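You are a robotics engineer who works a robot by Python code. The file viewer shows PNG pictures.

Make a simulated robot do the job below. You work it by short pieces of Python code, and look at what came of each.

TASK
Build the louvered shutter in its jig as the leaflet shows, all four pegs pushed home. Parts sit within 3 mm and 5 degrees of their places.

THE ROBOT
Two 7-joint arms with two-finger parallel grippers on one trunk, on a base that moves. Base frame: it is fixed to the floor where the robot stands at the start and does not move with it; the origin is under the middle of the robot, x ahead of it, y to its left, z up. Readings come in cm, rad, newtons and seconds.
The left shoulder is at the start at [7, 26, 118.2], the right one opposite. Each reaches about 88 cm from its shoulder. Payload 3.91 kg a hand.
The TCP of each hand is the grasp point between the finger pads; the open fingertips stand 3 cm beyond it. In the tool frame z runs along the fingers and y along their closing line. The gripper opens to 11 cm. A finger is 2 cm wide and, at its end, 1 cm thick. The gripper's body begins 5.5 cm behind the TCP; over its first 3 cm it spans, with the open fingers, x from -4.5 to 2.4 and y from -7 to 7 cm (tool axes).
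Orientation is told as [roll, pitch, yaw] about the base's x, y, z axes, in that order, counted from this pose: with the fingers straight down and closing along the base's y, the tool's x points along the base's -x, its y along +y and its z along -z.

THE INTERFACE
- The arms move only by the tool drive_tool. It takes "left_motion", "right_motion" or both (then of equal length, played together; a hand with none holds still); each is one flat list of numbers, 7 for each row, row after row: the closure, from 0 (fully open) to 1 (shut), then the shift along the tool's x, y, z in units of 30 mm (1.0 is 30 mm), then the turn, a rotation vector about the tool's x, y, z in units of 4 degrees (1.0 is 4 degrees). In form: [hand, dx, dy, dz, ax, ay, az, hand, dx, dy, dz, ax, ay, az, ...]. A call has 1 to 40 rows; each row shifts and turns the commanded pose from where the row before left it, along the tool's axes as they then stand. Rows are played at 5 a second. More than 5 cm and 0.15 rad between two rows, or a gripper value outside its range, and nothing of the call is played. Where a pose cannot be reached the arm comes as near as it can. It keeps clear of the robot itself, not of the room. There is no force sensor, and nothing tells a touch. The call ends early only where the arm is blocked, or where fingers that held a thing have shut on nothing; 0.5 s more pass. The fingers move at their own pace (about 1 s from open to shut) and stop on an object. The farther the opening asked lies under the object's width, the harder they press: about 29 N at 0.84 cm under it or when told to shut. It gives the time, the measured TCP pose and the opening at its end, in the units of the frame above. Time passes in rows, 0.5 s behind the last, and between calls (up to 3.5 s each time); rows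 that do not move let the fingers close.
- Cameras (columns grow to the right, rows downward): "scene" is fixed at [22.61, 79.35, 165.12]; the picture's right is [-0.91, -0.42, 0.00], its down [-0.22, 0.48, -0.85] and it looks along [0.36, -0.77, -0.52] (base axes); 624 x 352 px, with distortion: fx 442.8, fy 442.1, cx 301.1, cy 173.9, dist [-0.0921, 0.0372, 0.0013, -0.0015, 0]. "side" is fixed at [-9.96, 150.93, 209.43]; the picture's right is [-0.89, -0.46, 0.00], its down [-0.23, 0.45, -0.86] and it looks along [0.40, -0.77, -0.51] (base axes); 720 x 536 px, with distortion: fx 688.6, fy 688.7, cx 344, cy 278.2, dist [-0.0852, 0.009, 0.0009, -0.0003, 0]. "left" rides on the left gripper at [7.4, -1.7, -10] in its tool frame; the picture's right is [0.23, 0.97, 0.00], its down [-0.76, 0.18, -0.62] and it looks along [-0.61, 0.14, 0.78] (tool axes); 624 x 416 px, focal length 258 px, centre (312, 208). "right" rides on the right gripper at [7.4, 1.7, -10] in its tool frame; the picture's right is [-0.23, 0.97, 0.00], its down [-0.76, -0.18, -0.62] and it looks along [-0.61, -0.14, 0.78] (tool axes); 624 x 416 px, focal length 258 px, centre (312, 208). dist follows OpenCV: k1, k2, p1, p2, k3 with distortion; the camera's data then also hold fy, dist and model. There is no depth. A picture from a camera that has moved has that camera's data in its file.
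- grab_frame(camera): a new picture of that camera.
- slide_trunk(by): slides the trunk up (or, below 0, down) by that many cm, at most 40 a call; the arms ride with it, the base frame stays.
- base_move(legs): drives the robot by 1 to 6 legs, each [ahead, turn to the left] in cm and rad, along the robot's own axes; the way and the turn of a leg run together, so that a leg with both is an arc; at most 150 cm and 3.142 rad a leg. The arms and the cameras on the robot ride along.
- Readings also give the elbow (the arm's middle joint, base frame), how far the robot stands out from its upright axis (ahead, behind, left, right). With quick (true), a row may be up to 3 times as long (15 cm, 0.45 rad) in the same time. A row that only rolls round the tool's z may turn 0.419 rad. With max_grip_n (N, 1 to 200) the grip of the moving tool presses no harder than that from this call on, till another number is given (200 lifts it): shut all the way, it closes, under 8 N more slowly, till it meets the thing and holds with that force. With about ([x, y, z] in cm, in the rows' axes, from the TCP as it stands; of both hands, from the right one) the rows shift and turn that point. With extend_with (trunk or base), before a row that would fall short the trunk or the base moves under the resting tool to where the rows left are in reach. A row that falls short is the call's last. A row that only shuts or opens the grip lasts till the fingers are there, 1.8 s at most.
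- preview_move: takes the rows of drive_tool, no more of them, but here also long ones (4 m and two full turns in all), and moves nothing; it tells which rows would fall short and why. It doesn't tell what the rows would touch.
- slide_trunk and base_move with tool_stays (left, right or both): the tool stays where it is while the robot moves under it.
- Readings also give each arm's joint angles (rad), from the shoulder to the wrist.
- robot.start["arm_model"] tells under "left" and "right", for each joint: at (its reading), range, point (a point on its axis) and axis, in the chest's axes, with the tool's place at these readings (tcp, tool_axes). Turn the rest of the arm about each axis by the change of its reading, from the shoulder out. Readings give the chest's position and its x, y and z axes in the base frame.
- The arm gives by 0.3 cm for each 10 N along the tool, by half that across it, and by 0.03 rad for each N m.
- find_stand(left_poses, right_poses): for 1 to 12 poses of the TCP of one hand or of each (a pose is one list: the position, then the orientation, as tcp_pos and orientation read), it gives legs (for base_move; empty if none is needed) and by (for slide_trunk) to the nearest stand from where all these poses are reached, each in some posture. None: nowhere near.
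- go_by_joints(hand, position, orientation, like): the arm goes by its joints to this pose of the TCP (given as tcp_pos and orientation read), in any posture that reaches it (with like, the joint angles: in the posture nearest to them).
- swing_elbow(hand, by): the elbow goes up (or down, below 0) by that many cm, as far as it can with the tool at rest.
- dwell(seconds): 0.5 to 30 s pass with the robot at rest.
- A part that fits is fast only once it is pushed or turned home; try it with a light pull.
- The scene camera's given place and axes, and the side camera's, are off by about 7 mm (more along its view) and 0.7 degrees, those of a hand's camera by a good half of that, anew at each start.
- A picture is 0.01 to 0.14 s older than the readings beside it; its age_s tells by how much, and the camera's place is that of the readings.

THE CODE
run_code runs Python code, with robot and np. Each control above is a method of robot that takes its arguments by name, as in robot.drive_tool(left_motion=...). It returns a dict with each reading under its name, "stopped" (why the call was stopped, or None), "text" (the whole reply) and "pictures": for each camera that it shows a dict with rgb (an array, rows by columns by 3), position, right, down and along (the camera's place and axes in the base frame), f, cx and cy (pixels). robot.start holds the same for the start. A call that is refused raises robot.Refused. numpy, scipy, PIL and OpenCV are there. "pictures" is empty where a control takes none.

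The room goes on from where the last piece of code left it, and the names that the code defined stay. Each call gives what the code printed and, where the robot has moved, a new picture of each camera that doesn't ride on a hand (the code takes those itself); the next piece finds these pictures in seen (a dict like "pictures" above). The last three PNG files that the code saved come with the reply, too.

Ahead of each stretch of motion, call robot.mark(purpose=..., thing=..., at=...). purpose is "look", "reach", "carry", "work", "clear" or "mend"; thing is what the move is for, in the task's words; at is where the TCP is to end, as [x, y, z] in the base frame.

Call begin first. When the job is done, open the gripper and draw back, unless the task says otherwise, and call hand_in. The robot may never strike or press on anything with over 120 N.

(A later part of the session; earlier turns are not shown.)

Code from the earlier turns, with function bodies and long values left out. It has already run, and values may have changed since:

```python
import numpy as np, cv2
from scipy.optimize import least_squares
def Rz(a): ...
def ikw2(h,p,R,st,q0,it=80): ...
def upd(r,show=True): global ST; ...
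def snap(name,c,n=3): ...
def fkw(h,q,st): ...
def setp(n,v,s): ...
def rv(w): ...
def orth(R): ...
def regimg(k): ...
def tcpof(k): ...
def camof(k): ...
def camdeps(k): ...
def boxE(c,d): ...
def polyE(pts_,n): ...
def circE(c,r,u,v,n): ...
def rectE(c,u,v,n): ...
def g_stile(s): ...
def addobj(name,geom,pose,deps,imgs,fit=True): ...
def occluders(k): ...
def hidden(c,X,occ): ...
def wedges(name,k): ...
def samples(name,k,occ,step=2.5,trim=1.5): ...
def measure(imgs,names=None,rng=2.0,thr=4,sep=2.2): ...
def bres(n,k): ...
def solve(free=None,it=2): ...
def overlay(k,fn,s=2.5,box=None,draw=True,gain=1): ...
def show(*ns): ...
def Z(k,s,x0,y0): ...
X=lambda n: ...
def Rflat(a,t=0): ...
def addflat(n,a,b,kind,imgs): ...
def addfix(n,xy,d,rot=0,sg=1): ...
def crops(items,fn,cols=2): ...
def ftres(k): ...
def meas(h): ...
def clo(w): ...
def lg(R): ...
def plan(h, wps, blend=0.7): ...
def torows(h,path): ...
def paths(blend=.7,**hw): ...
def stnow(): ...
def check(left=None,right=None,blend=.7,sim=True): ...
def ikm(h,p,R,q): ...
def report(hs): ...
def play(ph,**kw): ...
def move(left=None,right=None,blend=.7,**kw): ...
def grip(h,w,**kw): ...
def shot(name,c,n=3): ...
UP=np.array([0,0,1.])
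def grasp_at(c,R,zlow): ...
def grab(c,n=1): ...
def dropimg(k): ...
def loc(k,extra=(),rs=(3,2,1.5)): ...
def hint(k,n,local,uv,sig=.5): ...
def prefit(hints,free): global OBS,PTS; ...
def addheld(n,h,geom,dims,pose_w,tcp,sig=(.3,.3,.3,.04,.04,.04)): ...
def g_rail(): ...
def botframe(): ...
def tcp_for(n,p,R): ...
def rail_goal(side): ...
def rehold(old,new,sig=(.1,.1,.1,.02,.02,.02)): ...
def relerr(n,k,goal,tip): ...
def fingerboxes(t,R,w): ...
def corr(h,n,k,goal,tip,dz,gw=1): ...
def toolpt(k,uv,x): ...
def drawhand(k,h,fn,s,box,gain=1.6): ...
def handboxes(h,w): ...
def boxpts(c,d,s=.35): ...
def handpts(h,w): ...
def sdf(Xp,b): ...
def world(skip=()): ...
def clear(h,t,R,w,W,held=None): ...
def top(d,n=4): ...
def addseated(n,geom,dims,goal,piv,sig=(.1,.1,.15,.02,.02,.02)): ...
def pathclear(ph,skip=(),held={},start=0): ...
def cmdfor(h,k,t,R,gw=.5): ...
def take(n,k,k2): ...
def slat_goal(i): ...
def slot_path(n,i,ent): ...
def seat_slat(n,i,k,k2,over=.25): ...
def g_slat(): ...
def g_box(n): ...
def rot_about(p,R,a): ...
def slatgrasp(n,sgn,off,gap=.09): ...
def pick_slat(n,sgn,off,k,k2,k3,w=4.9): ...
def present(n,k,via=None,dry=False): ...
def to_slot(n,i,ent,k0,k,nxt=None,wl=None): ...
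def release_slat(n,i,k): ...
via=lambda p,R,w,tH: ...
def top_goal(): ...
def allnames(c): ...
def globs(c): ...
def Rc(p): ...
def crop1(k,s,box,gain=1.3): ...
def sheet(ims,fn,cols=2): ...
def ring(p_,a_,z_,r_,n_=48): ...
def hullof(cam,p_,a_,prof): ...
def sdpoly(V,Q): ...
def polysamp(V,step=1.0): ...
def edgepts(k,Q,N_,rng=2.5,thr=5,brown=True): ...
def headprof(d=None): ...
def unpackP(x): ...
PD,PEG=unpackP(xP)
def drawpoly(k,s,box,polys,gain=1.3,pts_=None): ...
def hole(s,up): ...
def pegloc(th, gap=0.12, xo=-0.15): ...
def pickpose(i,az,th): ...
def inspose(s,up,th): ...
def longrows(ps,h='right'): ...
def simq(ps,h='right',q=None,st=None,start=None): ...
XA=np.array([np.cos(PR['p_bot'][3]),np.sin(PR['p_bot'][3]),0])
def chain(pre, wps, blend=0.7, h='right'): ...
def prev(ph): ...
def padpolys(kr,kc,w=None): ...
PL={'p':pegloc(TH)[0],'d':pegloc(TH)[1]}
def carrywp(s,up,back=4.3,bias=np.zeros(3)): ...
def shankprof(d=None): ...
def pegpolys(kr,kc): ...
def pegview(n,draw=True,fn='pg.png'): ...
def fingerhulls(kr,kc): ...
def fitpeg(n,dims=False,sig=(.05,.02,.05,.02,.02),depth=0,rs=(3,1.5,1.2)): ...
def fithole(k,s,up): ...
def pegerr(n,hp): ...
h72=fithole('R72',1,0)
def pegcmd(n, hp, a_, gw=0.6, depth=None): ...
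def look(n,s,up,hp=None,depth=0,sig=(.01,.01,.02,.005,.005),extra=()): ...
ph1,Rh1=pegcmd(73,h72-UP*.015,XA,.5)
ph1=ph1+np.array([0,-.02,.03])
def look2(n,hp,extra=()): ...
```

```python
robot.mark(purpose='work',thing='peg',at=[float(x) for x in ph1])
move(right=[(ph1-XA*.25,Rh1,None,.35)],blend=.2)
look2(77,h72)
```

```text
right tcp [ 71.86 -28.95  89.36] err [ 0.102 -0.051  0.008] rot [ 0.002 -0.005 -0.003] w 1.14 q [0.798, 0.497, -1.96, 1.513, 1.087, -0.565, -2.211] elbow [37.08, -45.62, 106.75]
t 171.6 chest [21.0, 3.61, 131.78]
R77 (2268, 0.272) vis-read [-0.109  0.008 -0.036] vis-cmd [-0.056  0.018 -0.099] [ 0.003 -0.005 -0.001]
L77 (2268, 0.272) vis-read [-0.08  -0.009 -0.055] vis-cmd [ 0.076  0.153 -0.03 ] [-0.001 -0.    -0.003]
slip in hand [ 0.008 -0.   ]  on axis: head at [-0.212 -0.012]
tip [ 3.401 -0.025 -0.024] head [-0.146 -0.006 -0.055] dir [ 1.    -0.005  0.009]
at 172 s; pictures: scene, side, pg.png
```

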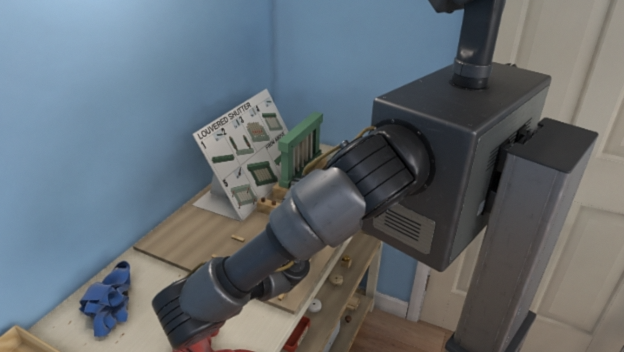

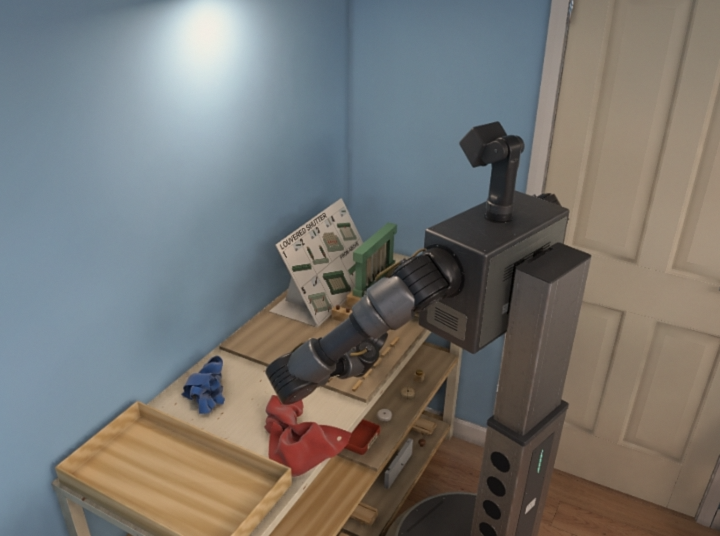

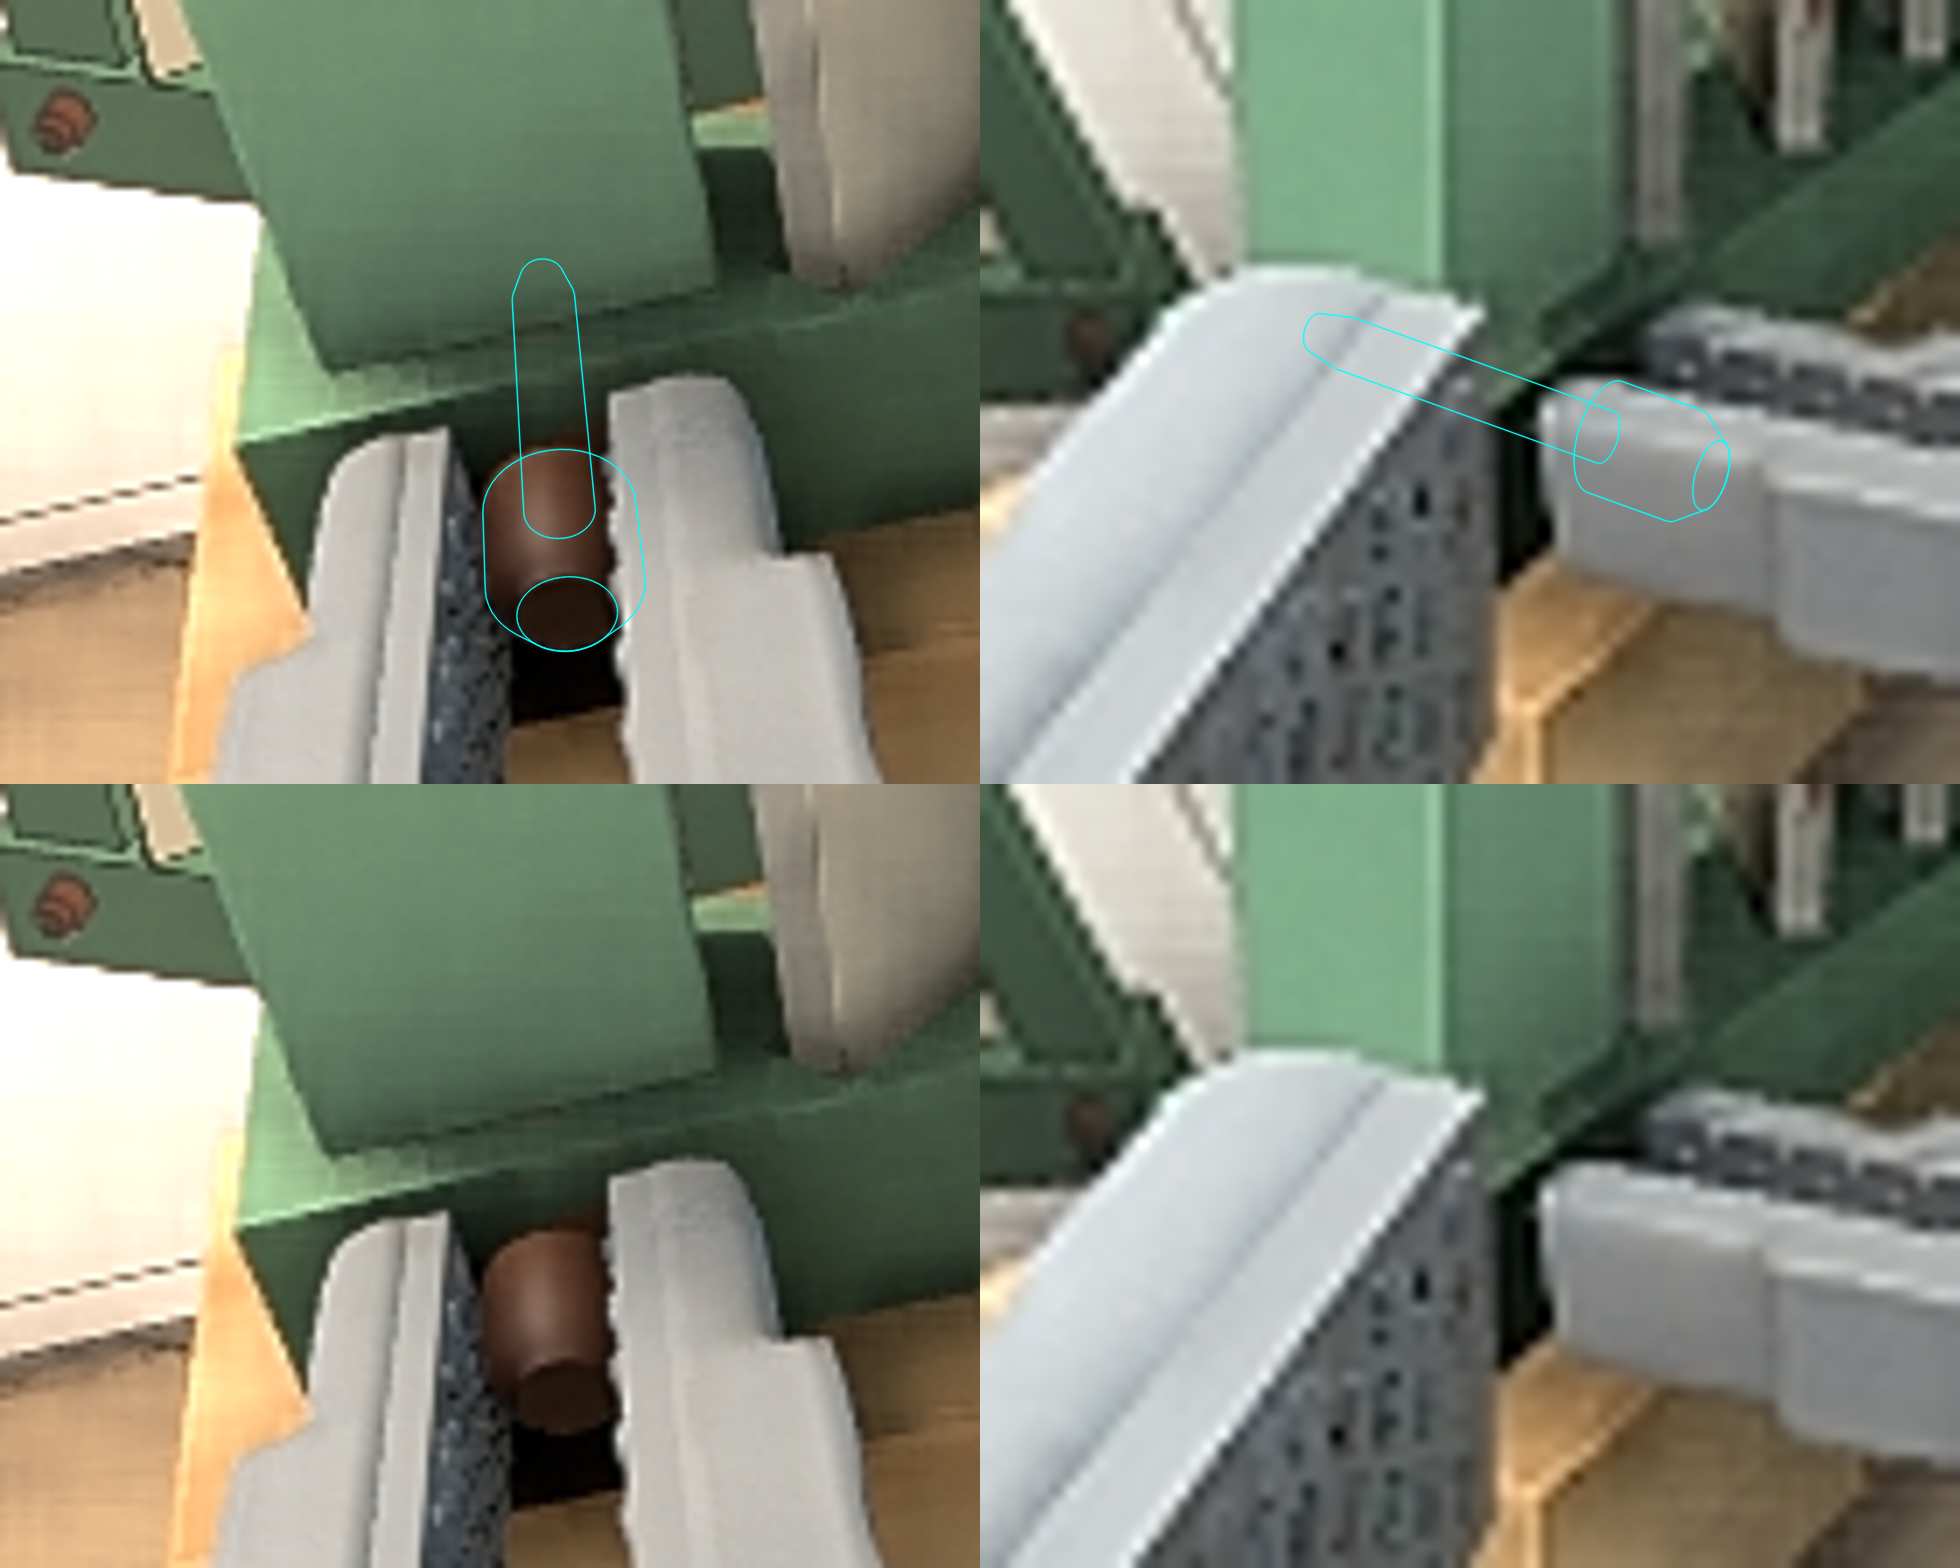

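```python
robot.mark(purpose='work',thing='peg',at=[float(x) for x in ph1])
move(right=[(ph1+XA*1.15,Rh1,None,.35)],blend=.2)
look2(78,h72)
```

```text
right tcp [ 72.07 -28.95  89.21] err [-1.087 -0.008 -0.142] rot [ 0.003 -0.002 -0.003] w 1.14 q [0.801, 0.49, -1.951, 1.496, 1.063, -0.565, -2.19] elbow [37.07, -45.58, 106.98]
t 172.8 chest [20.73, 3.72, 131.73]
R78 (2228, 0.266) vis-read [-0.123  0.015  0.036] vis-cmd [-1.225  0.082 -0.106] [ 0.005 -0.003 -0.002]
L78 (2228, 0.266) vis-read [-0.067  0.023 -0.128] vis-cmd [-0.354  0.089  0.008] [-0.    -0.008 -0.004]
slip in hand [-0.006 -0.001]  on axis: head at [-0.011  0.014]
tip [ 3.629 -0.002 -0.049] head [ 0.082  0.02  -0.071] dir [ 1.    -0.006  0.006]
at 173 s; pictures: scene, side, pg.png
```

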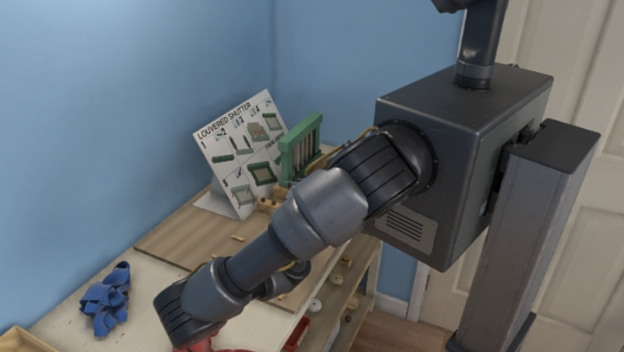

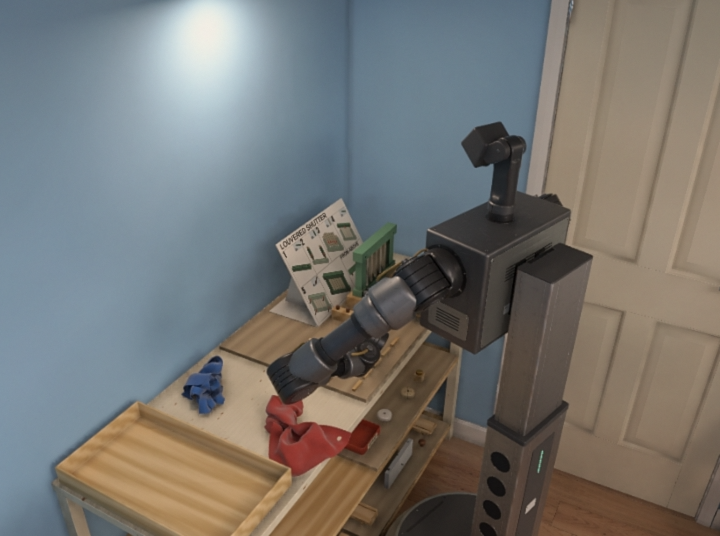

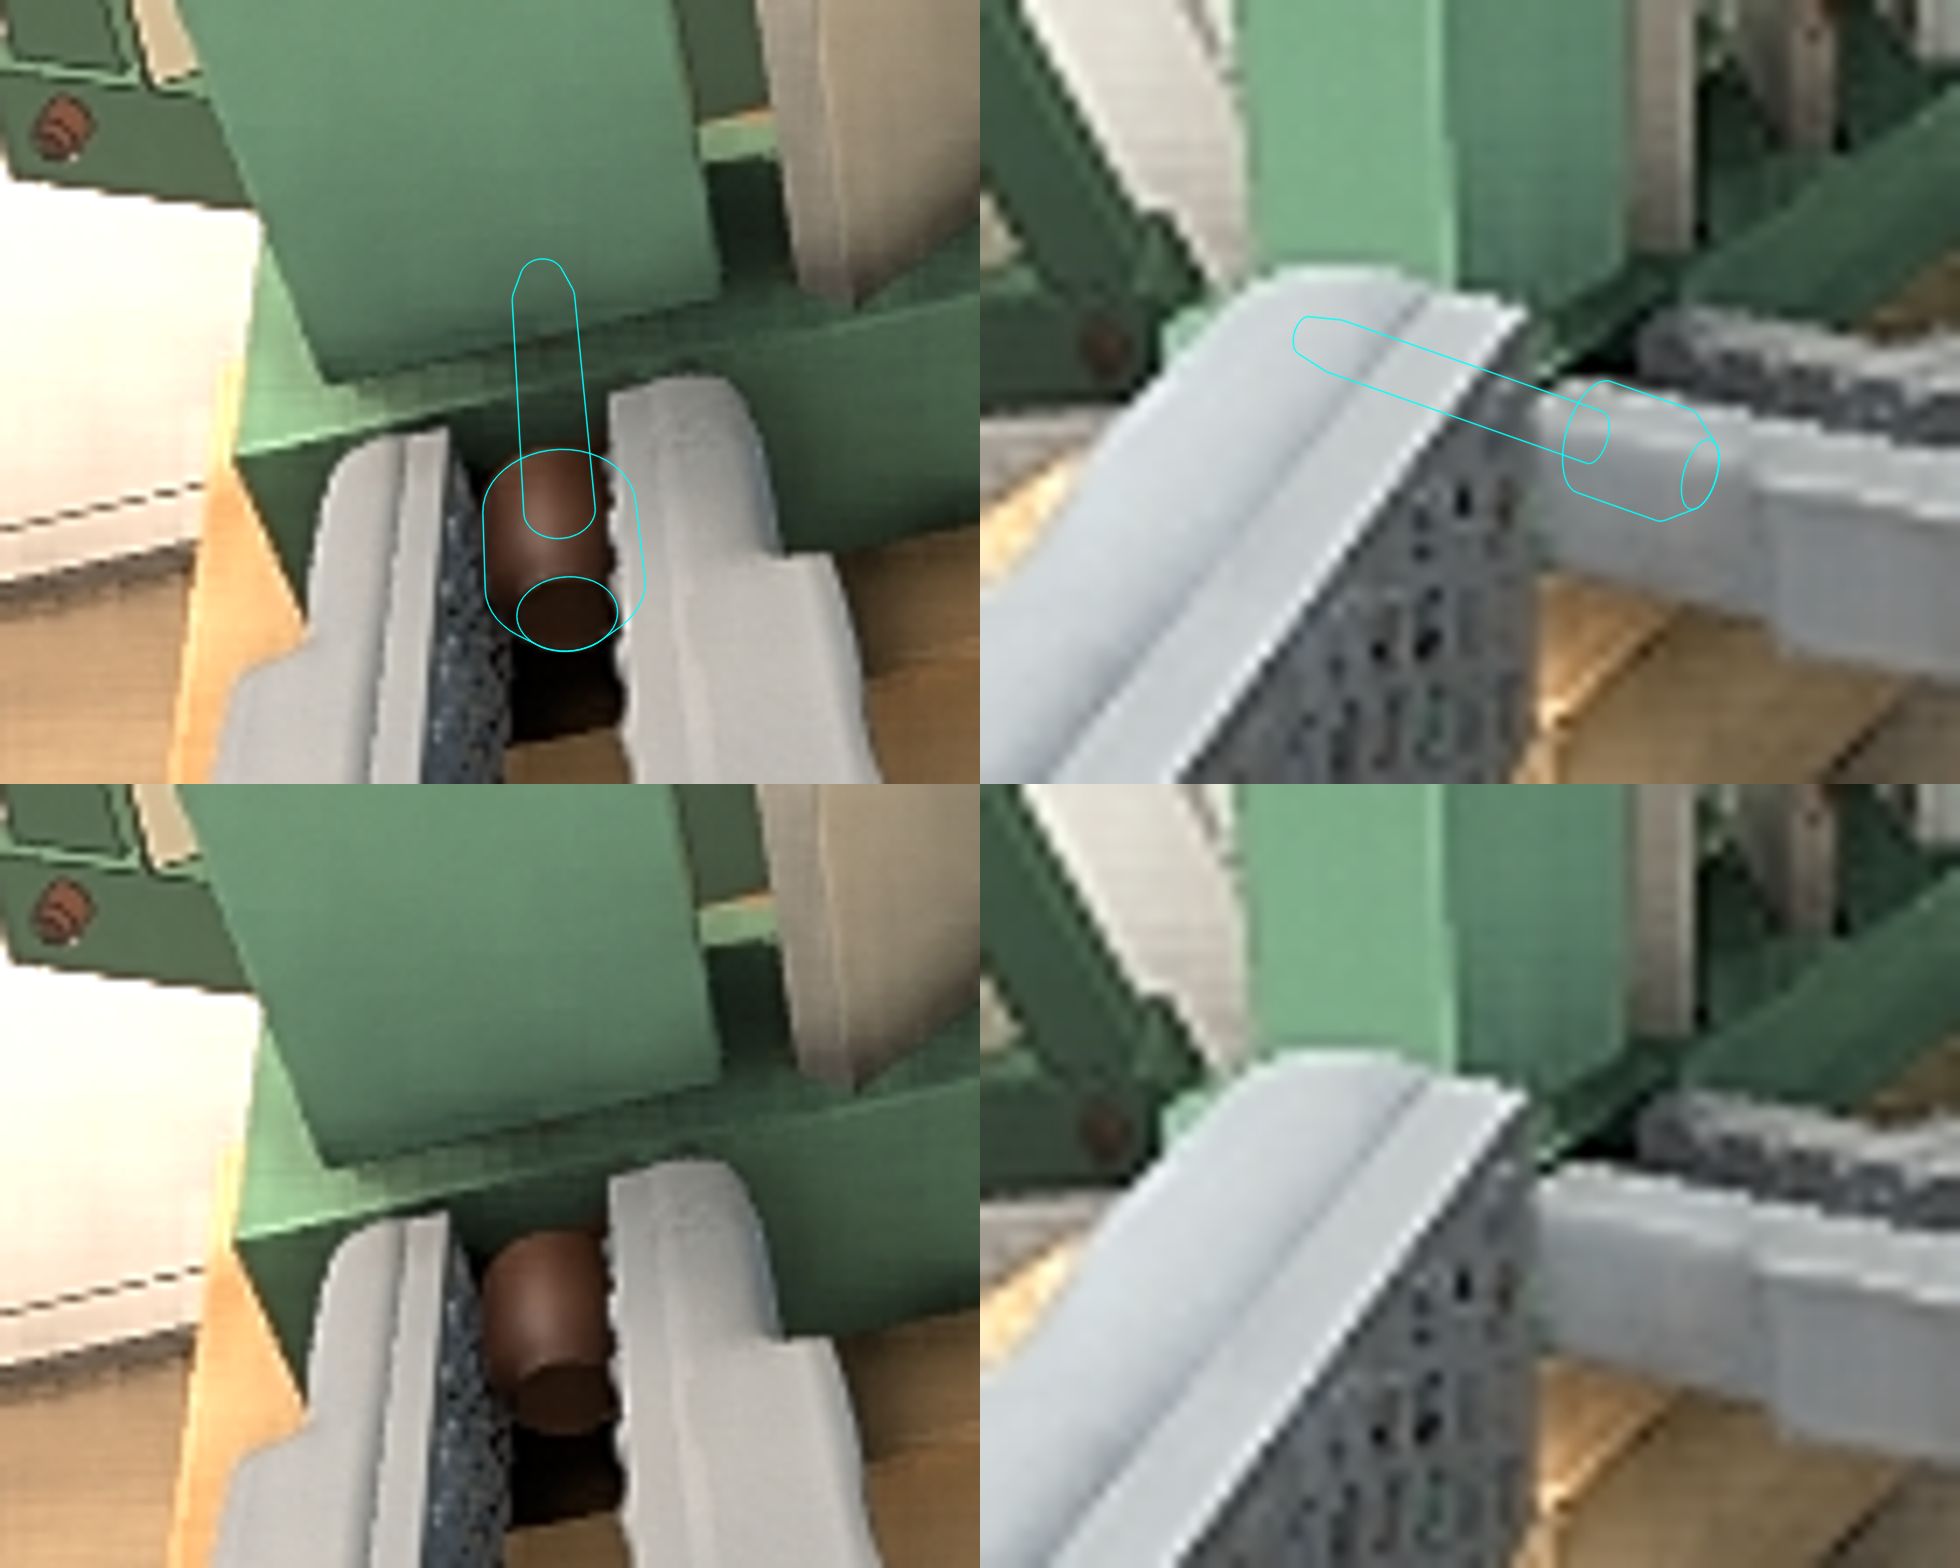

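```python
robot.mark(purpose='work',thing='peg',at=[float(x) for x in ph1])
move(right=[(ph1-XA*.25,Rh1,None,.5)],blend=.3)
look2(79,h72)
```

```text
right tcp [ 71.8  -28.89  89.24] err [ 0.042  0.009 -0.112] rot [ 0.002 -0.006 -0.004] w 1.14 q [0.792, 0.497, -1.951, 1.515, 1.086, -0.56, -2.215] elbow [36.93, -45.43, 106.51]
t 174.3 chest [21.02, 3.61, 131.69]
R79 (2270, 0.269) vis-read [-0.135 -0.06  -0.015] vis-cmd [-0.111  0.036 -0.096] [ 0.004 -0.007 -0.001]
L79 (2270, 0.269) vis-read [ 0.004  0.079 -0.076] vis-cmd [ 0.009  0.087 -0.084] [-0.002 -0.001 -0.003]
slip in hand [-0.006 -0.006]  on axis: head at [-0.276  0.011]
tip [ 3.347 -0.008 -0.012] head [-0.201  0.01  -0.048] dir [ 1.    -0.005  0.01 ]
at 174 s; pictures: scene, side, pg.png
```

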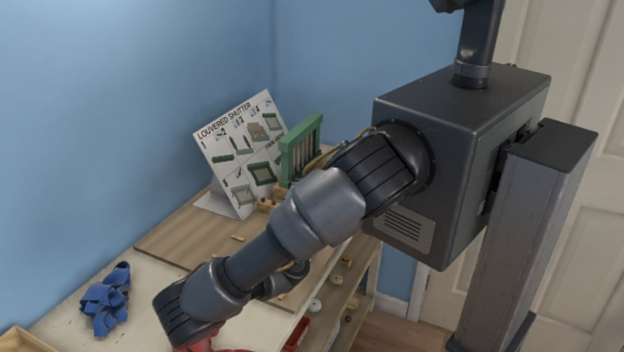

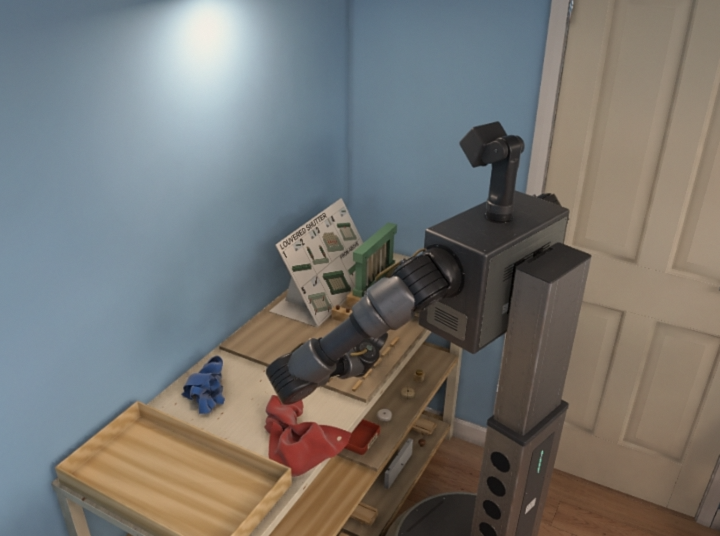

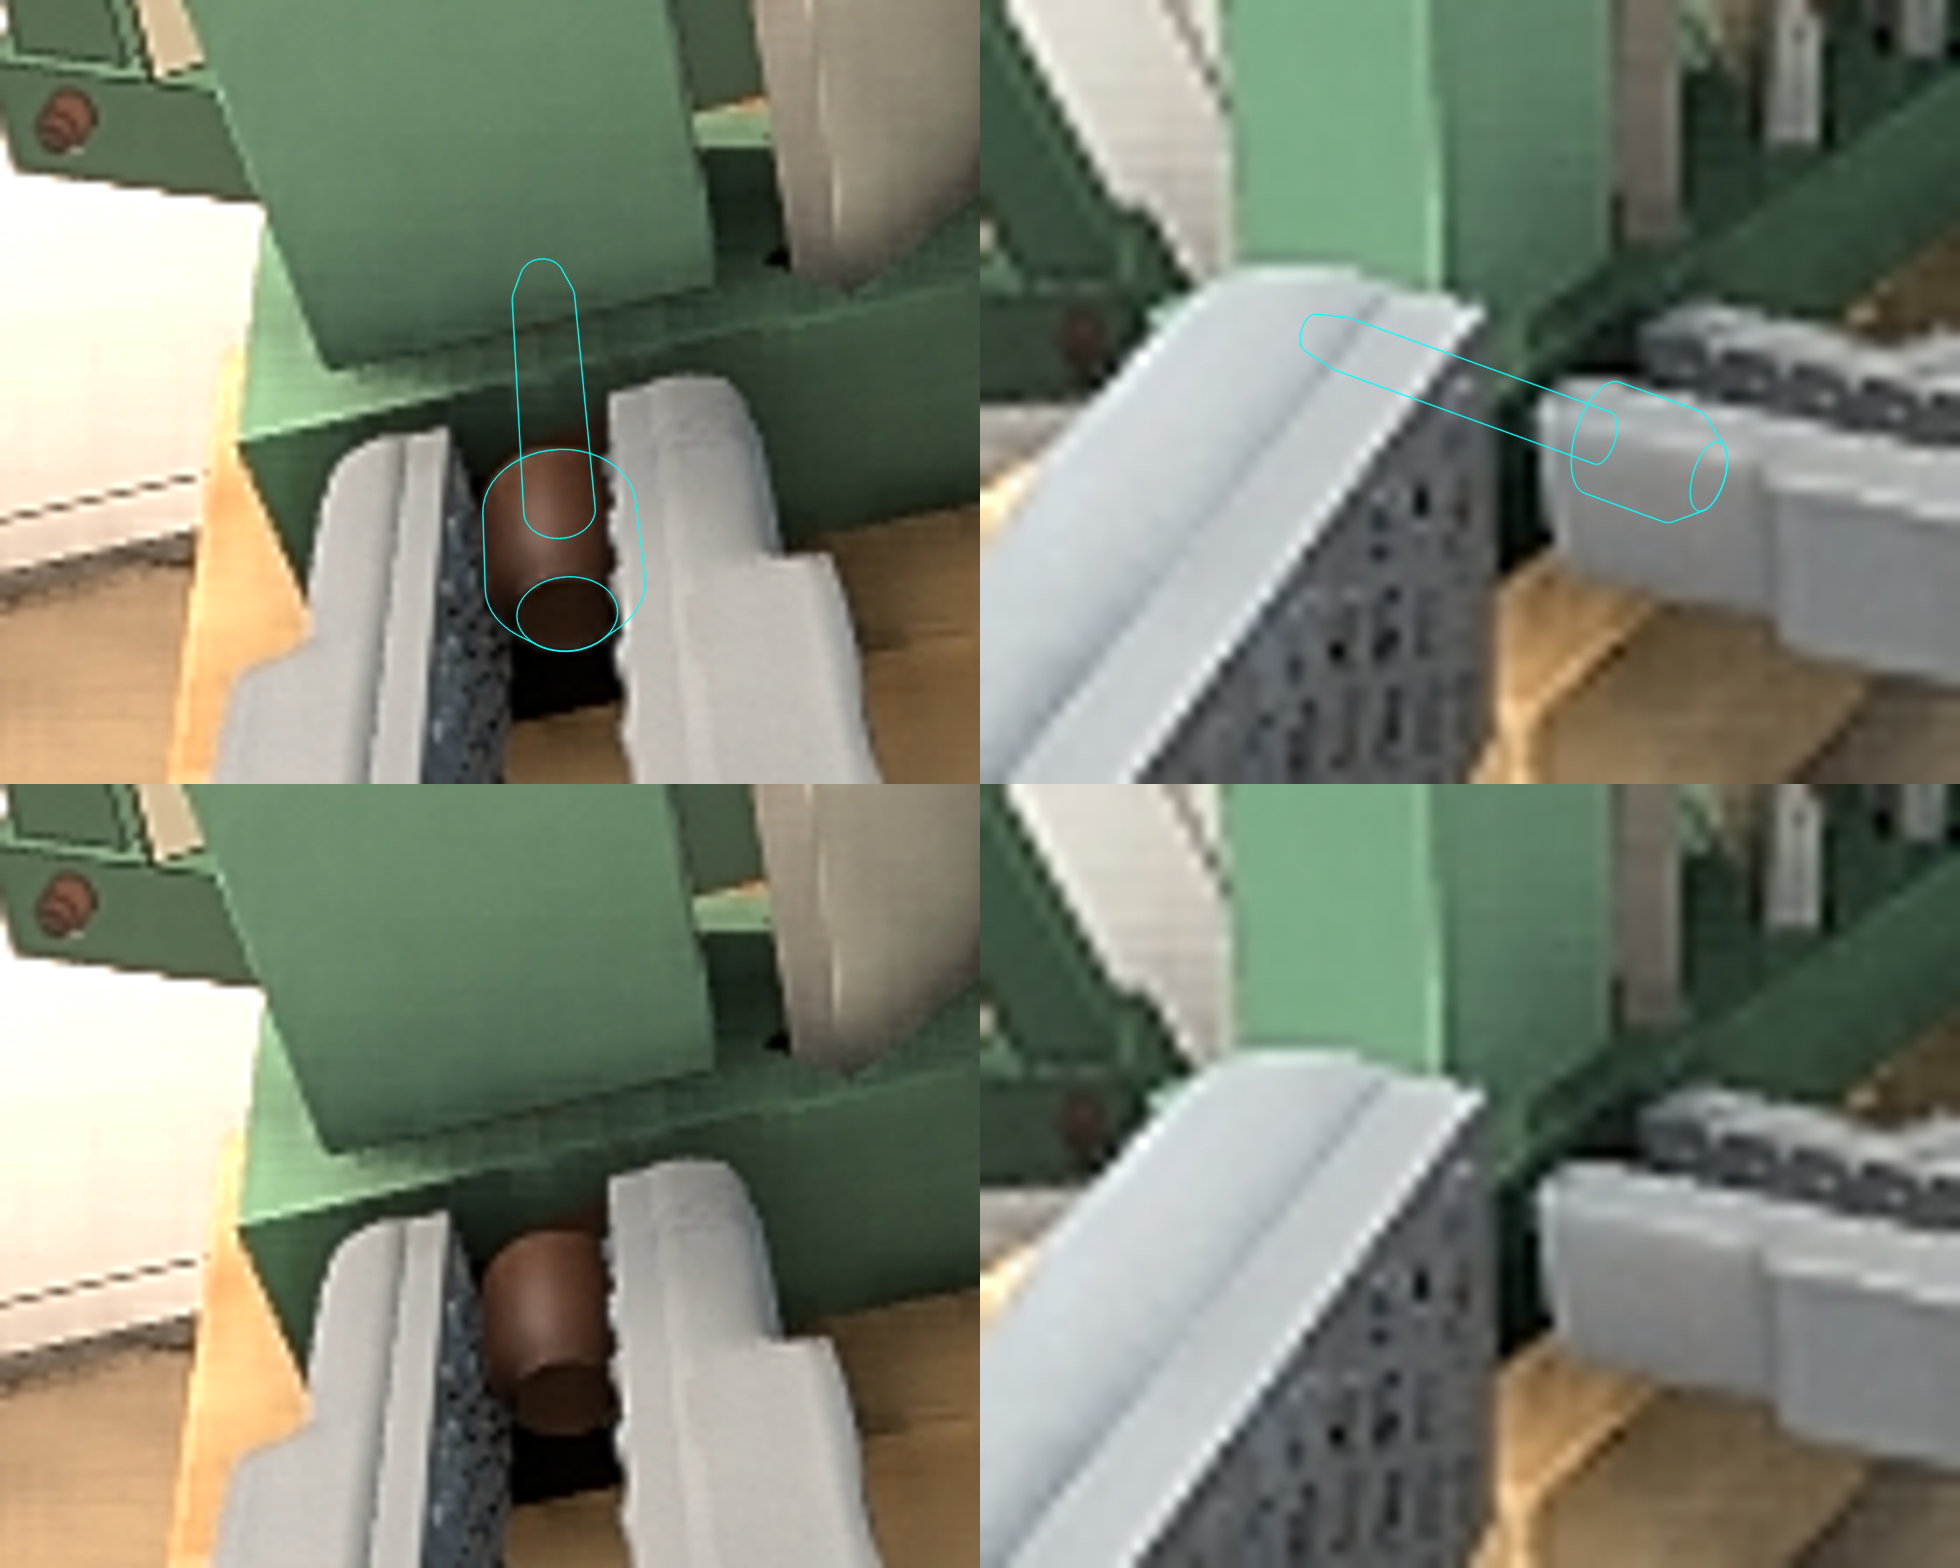

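```python
robot.mark(purpose='work',thing='peg',at=[float(x) for x in ph1-XA*3.85])
move(right=[(ph1-XA*3.85,Rh1,None,.9)],blend=.4)
look(80,1,0,h72)
```

```text
right tcp [ 68.26 -28.74  89.16] err [ 0.101  0.048 -0.192] rot [ 0.002 -0.005 -0.004] w 1.13 q [0.759, 0.534, -1.997, 1.611, 1.197, -0.555, -2.313] elbow [35.16, -46.53, 106.15]
t 175.9 chest [21.05, 3.61, 131.64]
R80 (2447, 0.354) vis-read [-0.028 -0.014 -0.048] vis-cmd [-0.049  0.014 -0.168] [ 0.004 -0.005 -0.001]
L80 (2447, 0.354) vis-read [-0.02   0.037 -0.046] vis-cmd [ 0.108  0.125 -0.072] [-0.002 -0.001 -0.003]
peg {'p': array([-0.158, -0.013,  3.322]), 'd': array([ 0.165, -0.006,  0.986])} [34, 58, 36] 0.2157170550430152 
tip [-0.192 -0.033 -0.07 ] head [-3.739 -0.014 -0.126] dir [ 1.    -0.005  0.016]
at 176 s; pictures: scene, side, pg.png
```

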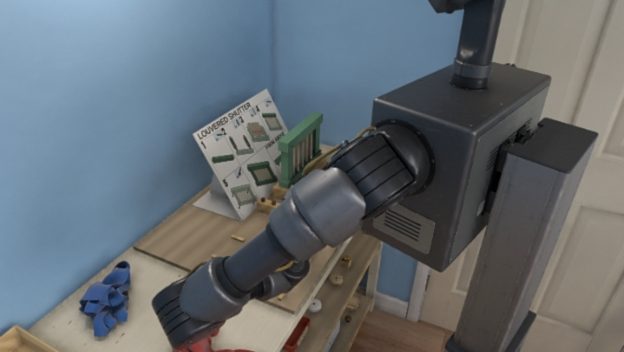

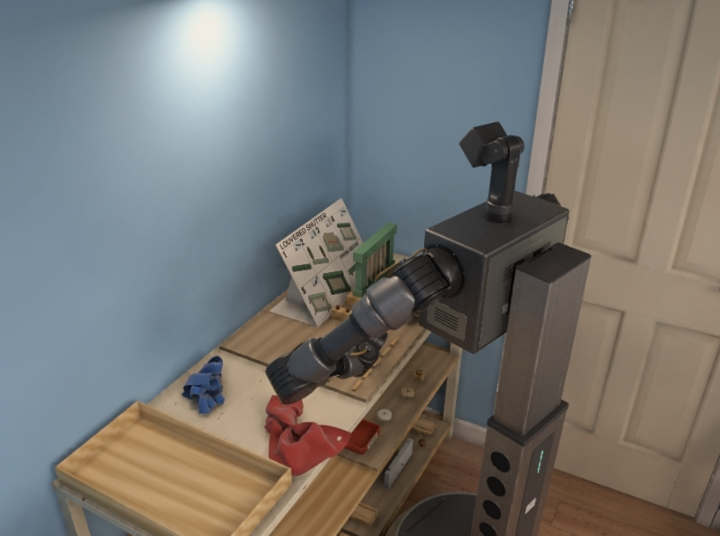

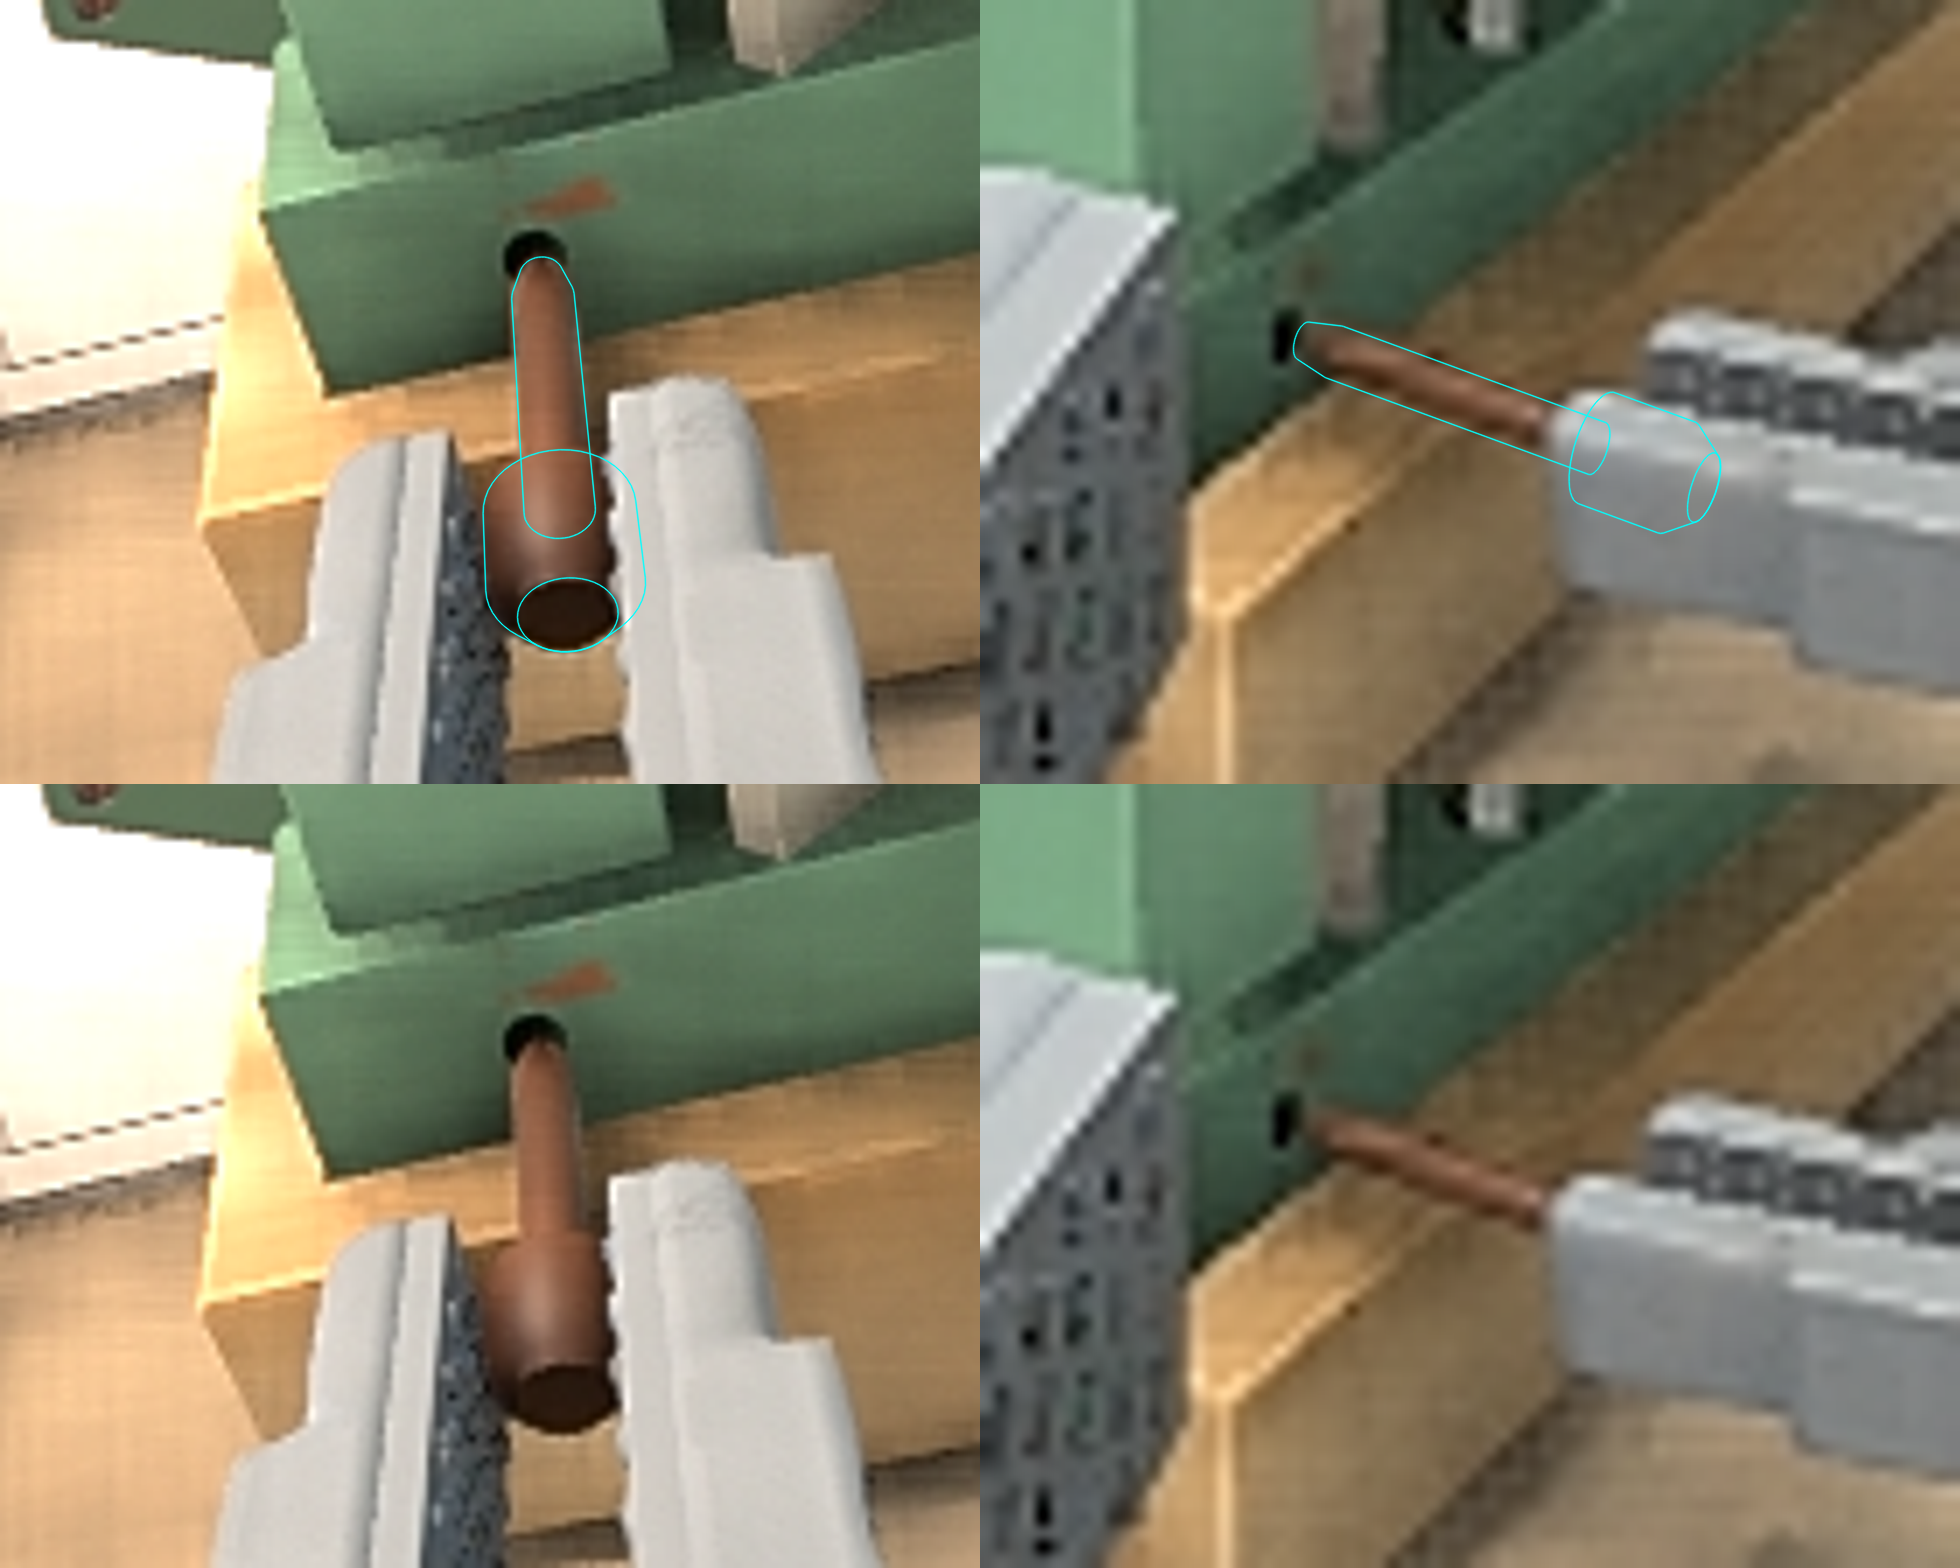

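```python
ph1,Rh1=pegcmd(80,h72-UP*.015,XA,.7); print(ph1)
robot.mark(purpose='work',thing='peg',at=[float(x) for x in ph1])
move(right=[(ph1-XA*(PD['l2']+.08),Rh1,None,.15),(ph1-XA*(PD['l2']-.4),Rh1,None,.25),(ph1,Rh1,None,.55),(ph1+XA*.75,Rh1,None,.35)],blend=.2)
look2(81,h72)
```

```text
[ 71.904 -28.896  89.482]
right tcp [ 72.13 -28.92  89.45] err [-0.523 -0.001 -0.032] rot [-0.001 -0.    -0.003] w 1.13 q [0.81, 0.499, -1.951, 1.522, 1.054, -0.581, -2.201] elbow [37.4, -45.76, 107.09]
t 178.6 chest [20.92, 3.58, 131.74]
R81 (2177, 0.392) vis-read [-0.107 -0.008 -0.077] vis-cmd [-0.736  0.045 -0.087] [ 0.002 -0.001 -0.004]
L81 (2177, 0.392) vis-read [-0.23   0.013 -0.156] vis-cmd [-0.143  0.099 -0.114] [ 0.001 -0.008 -0.007]
slip in hand [ 0.003 -0.029]  on axis: head at [0.101 0.046]
tip [ 3.607 -0.013  0.037] head [0.059 0.004 0.035] dir [ 1.    -0.005  0.   ]
at 179 s; pictures: scene, side, pg.png
```

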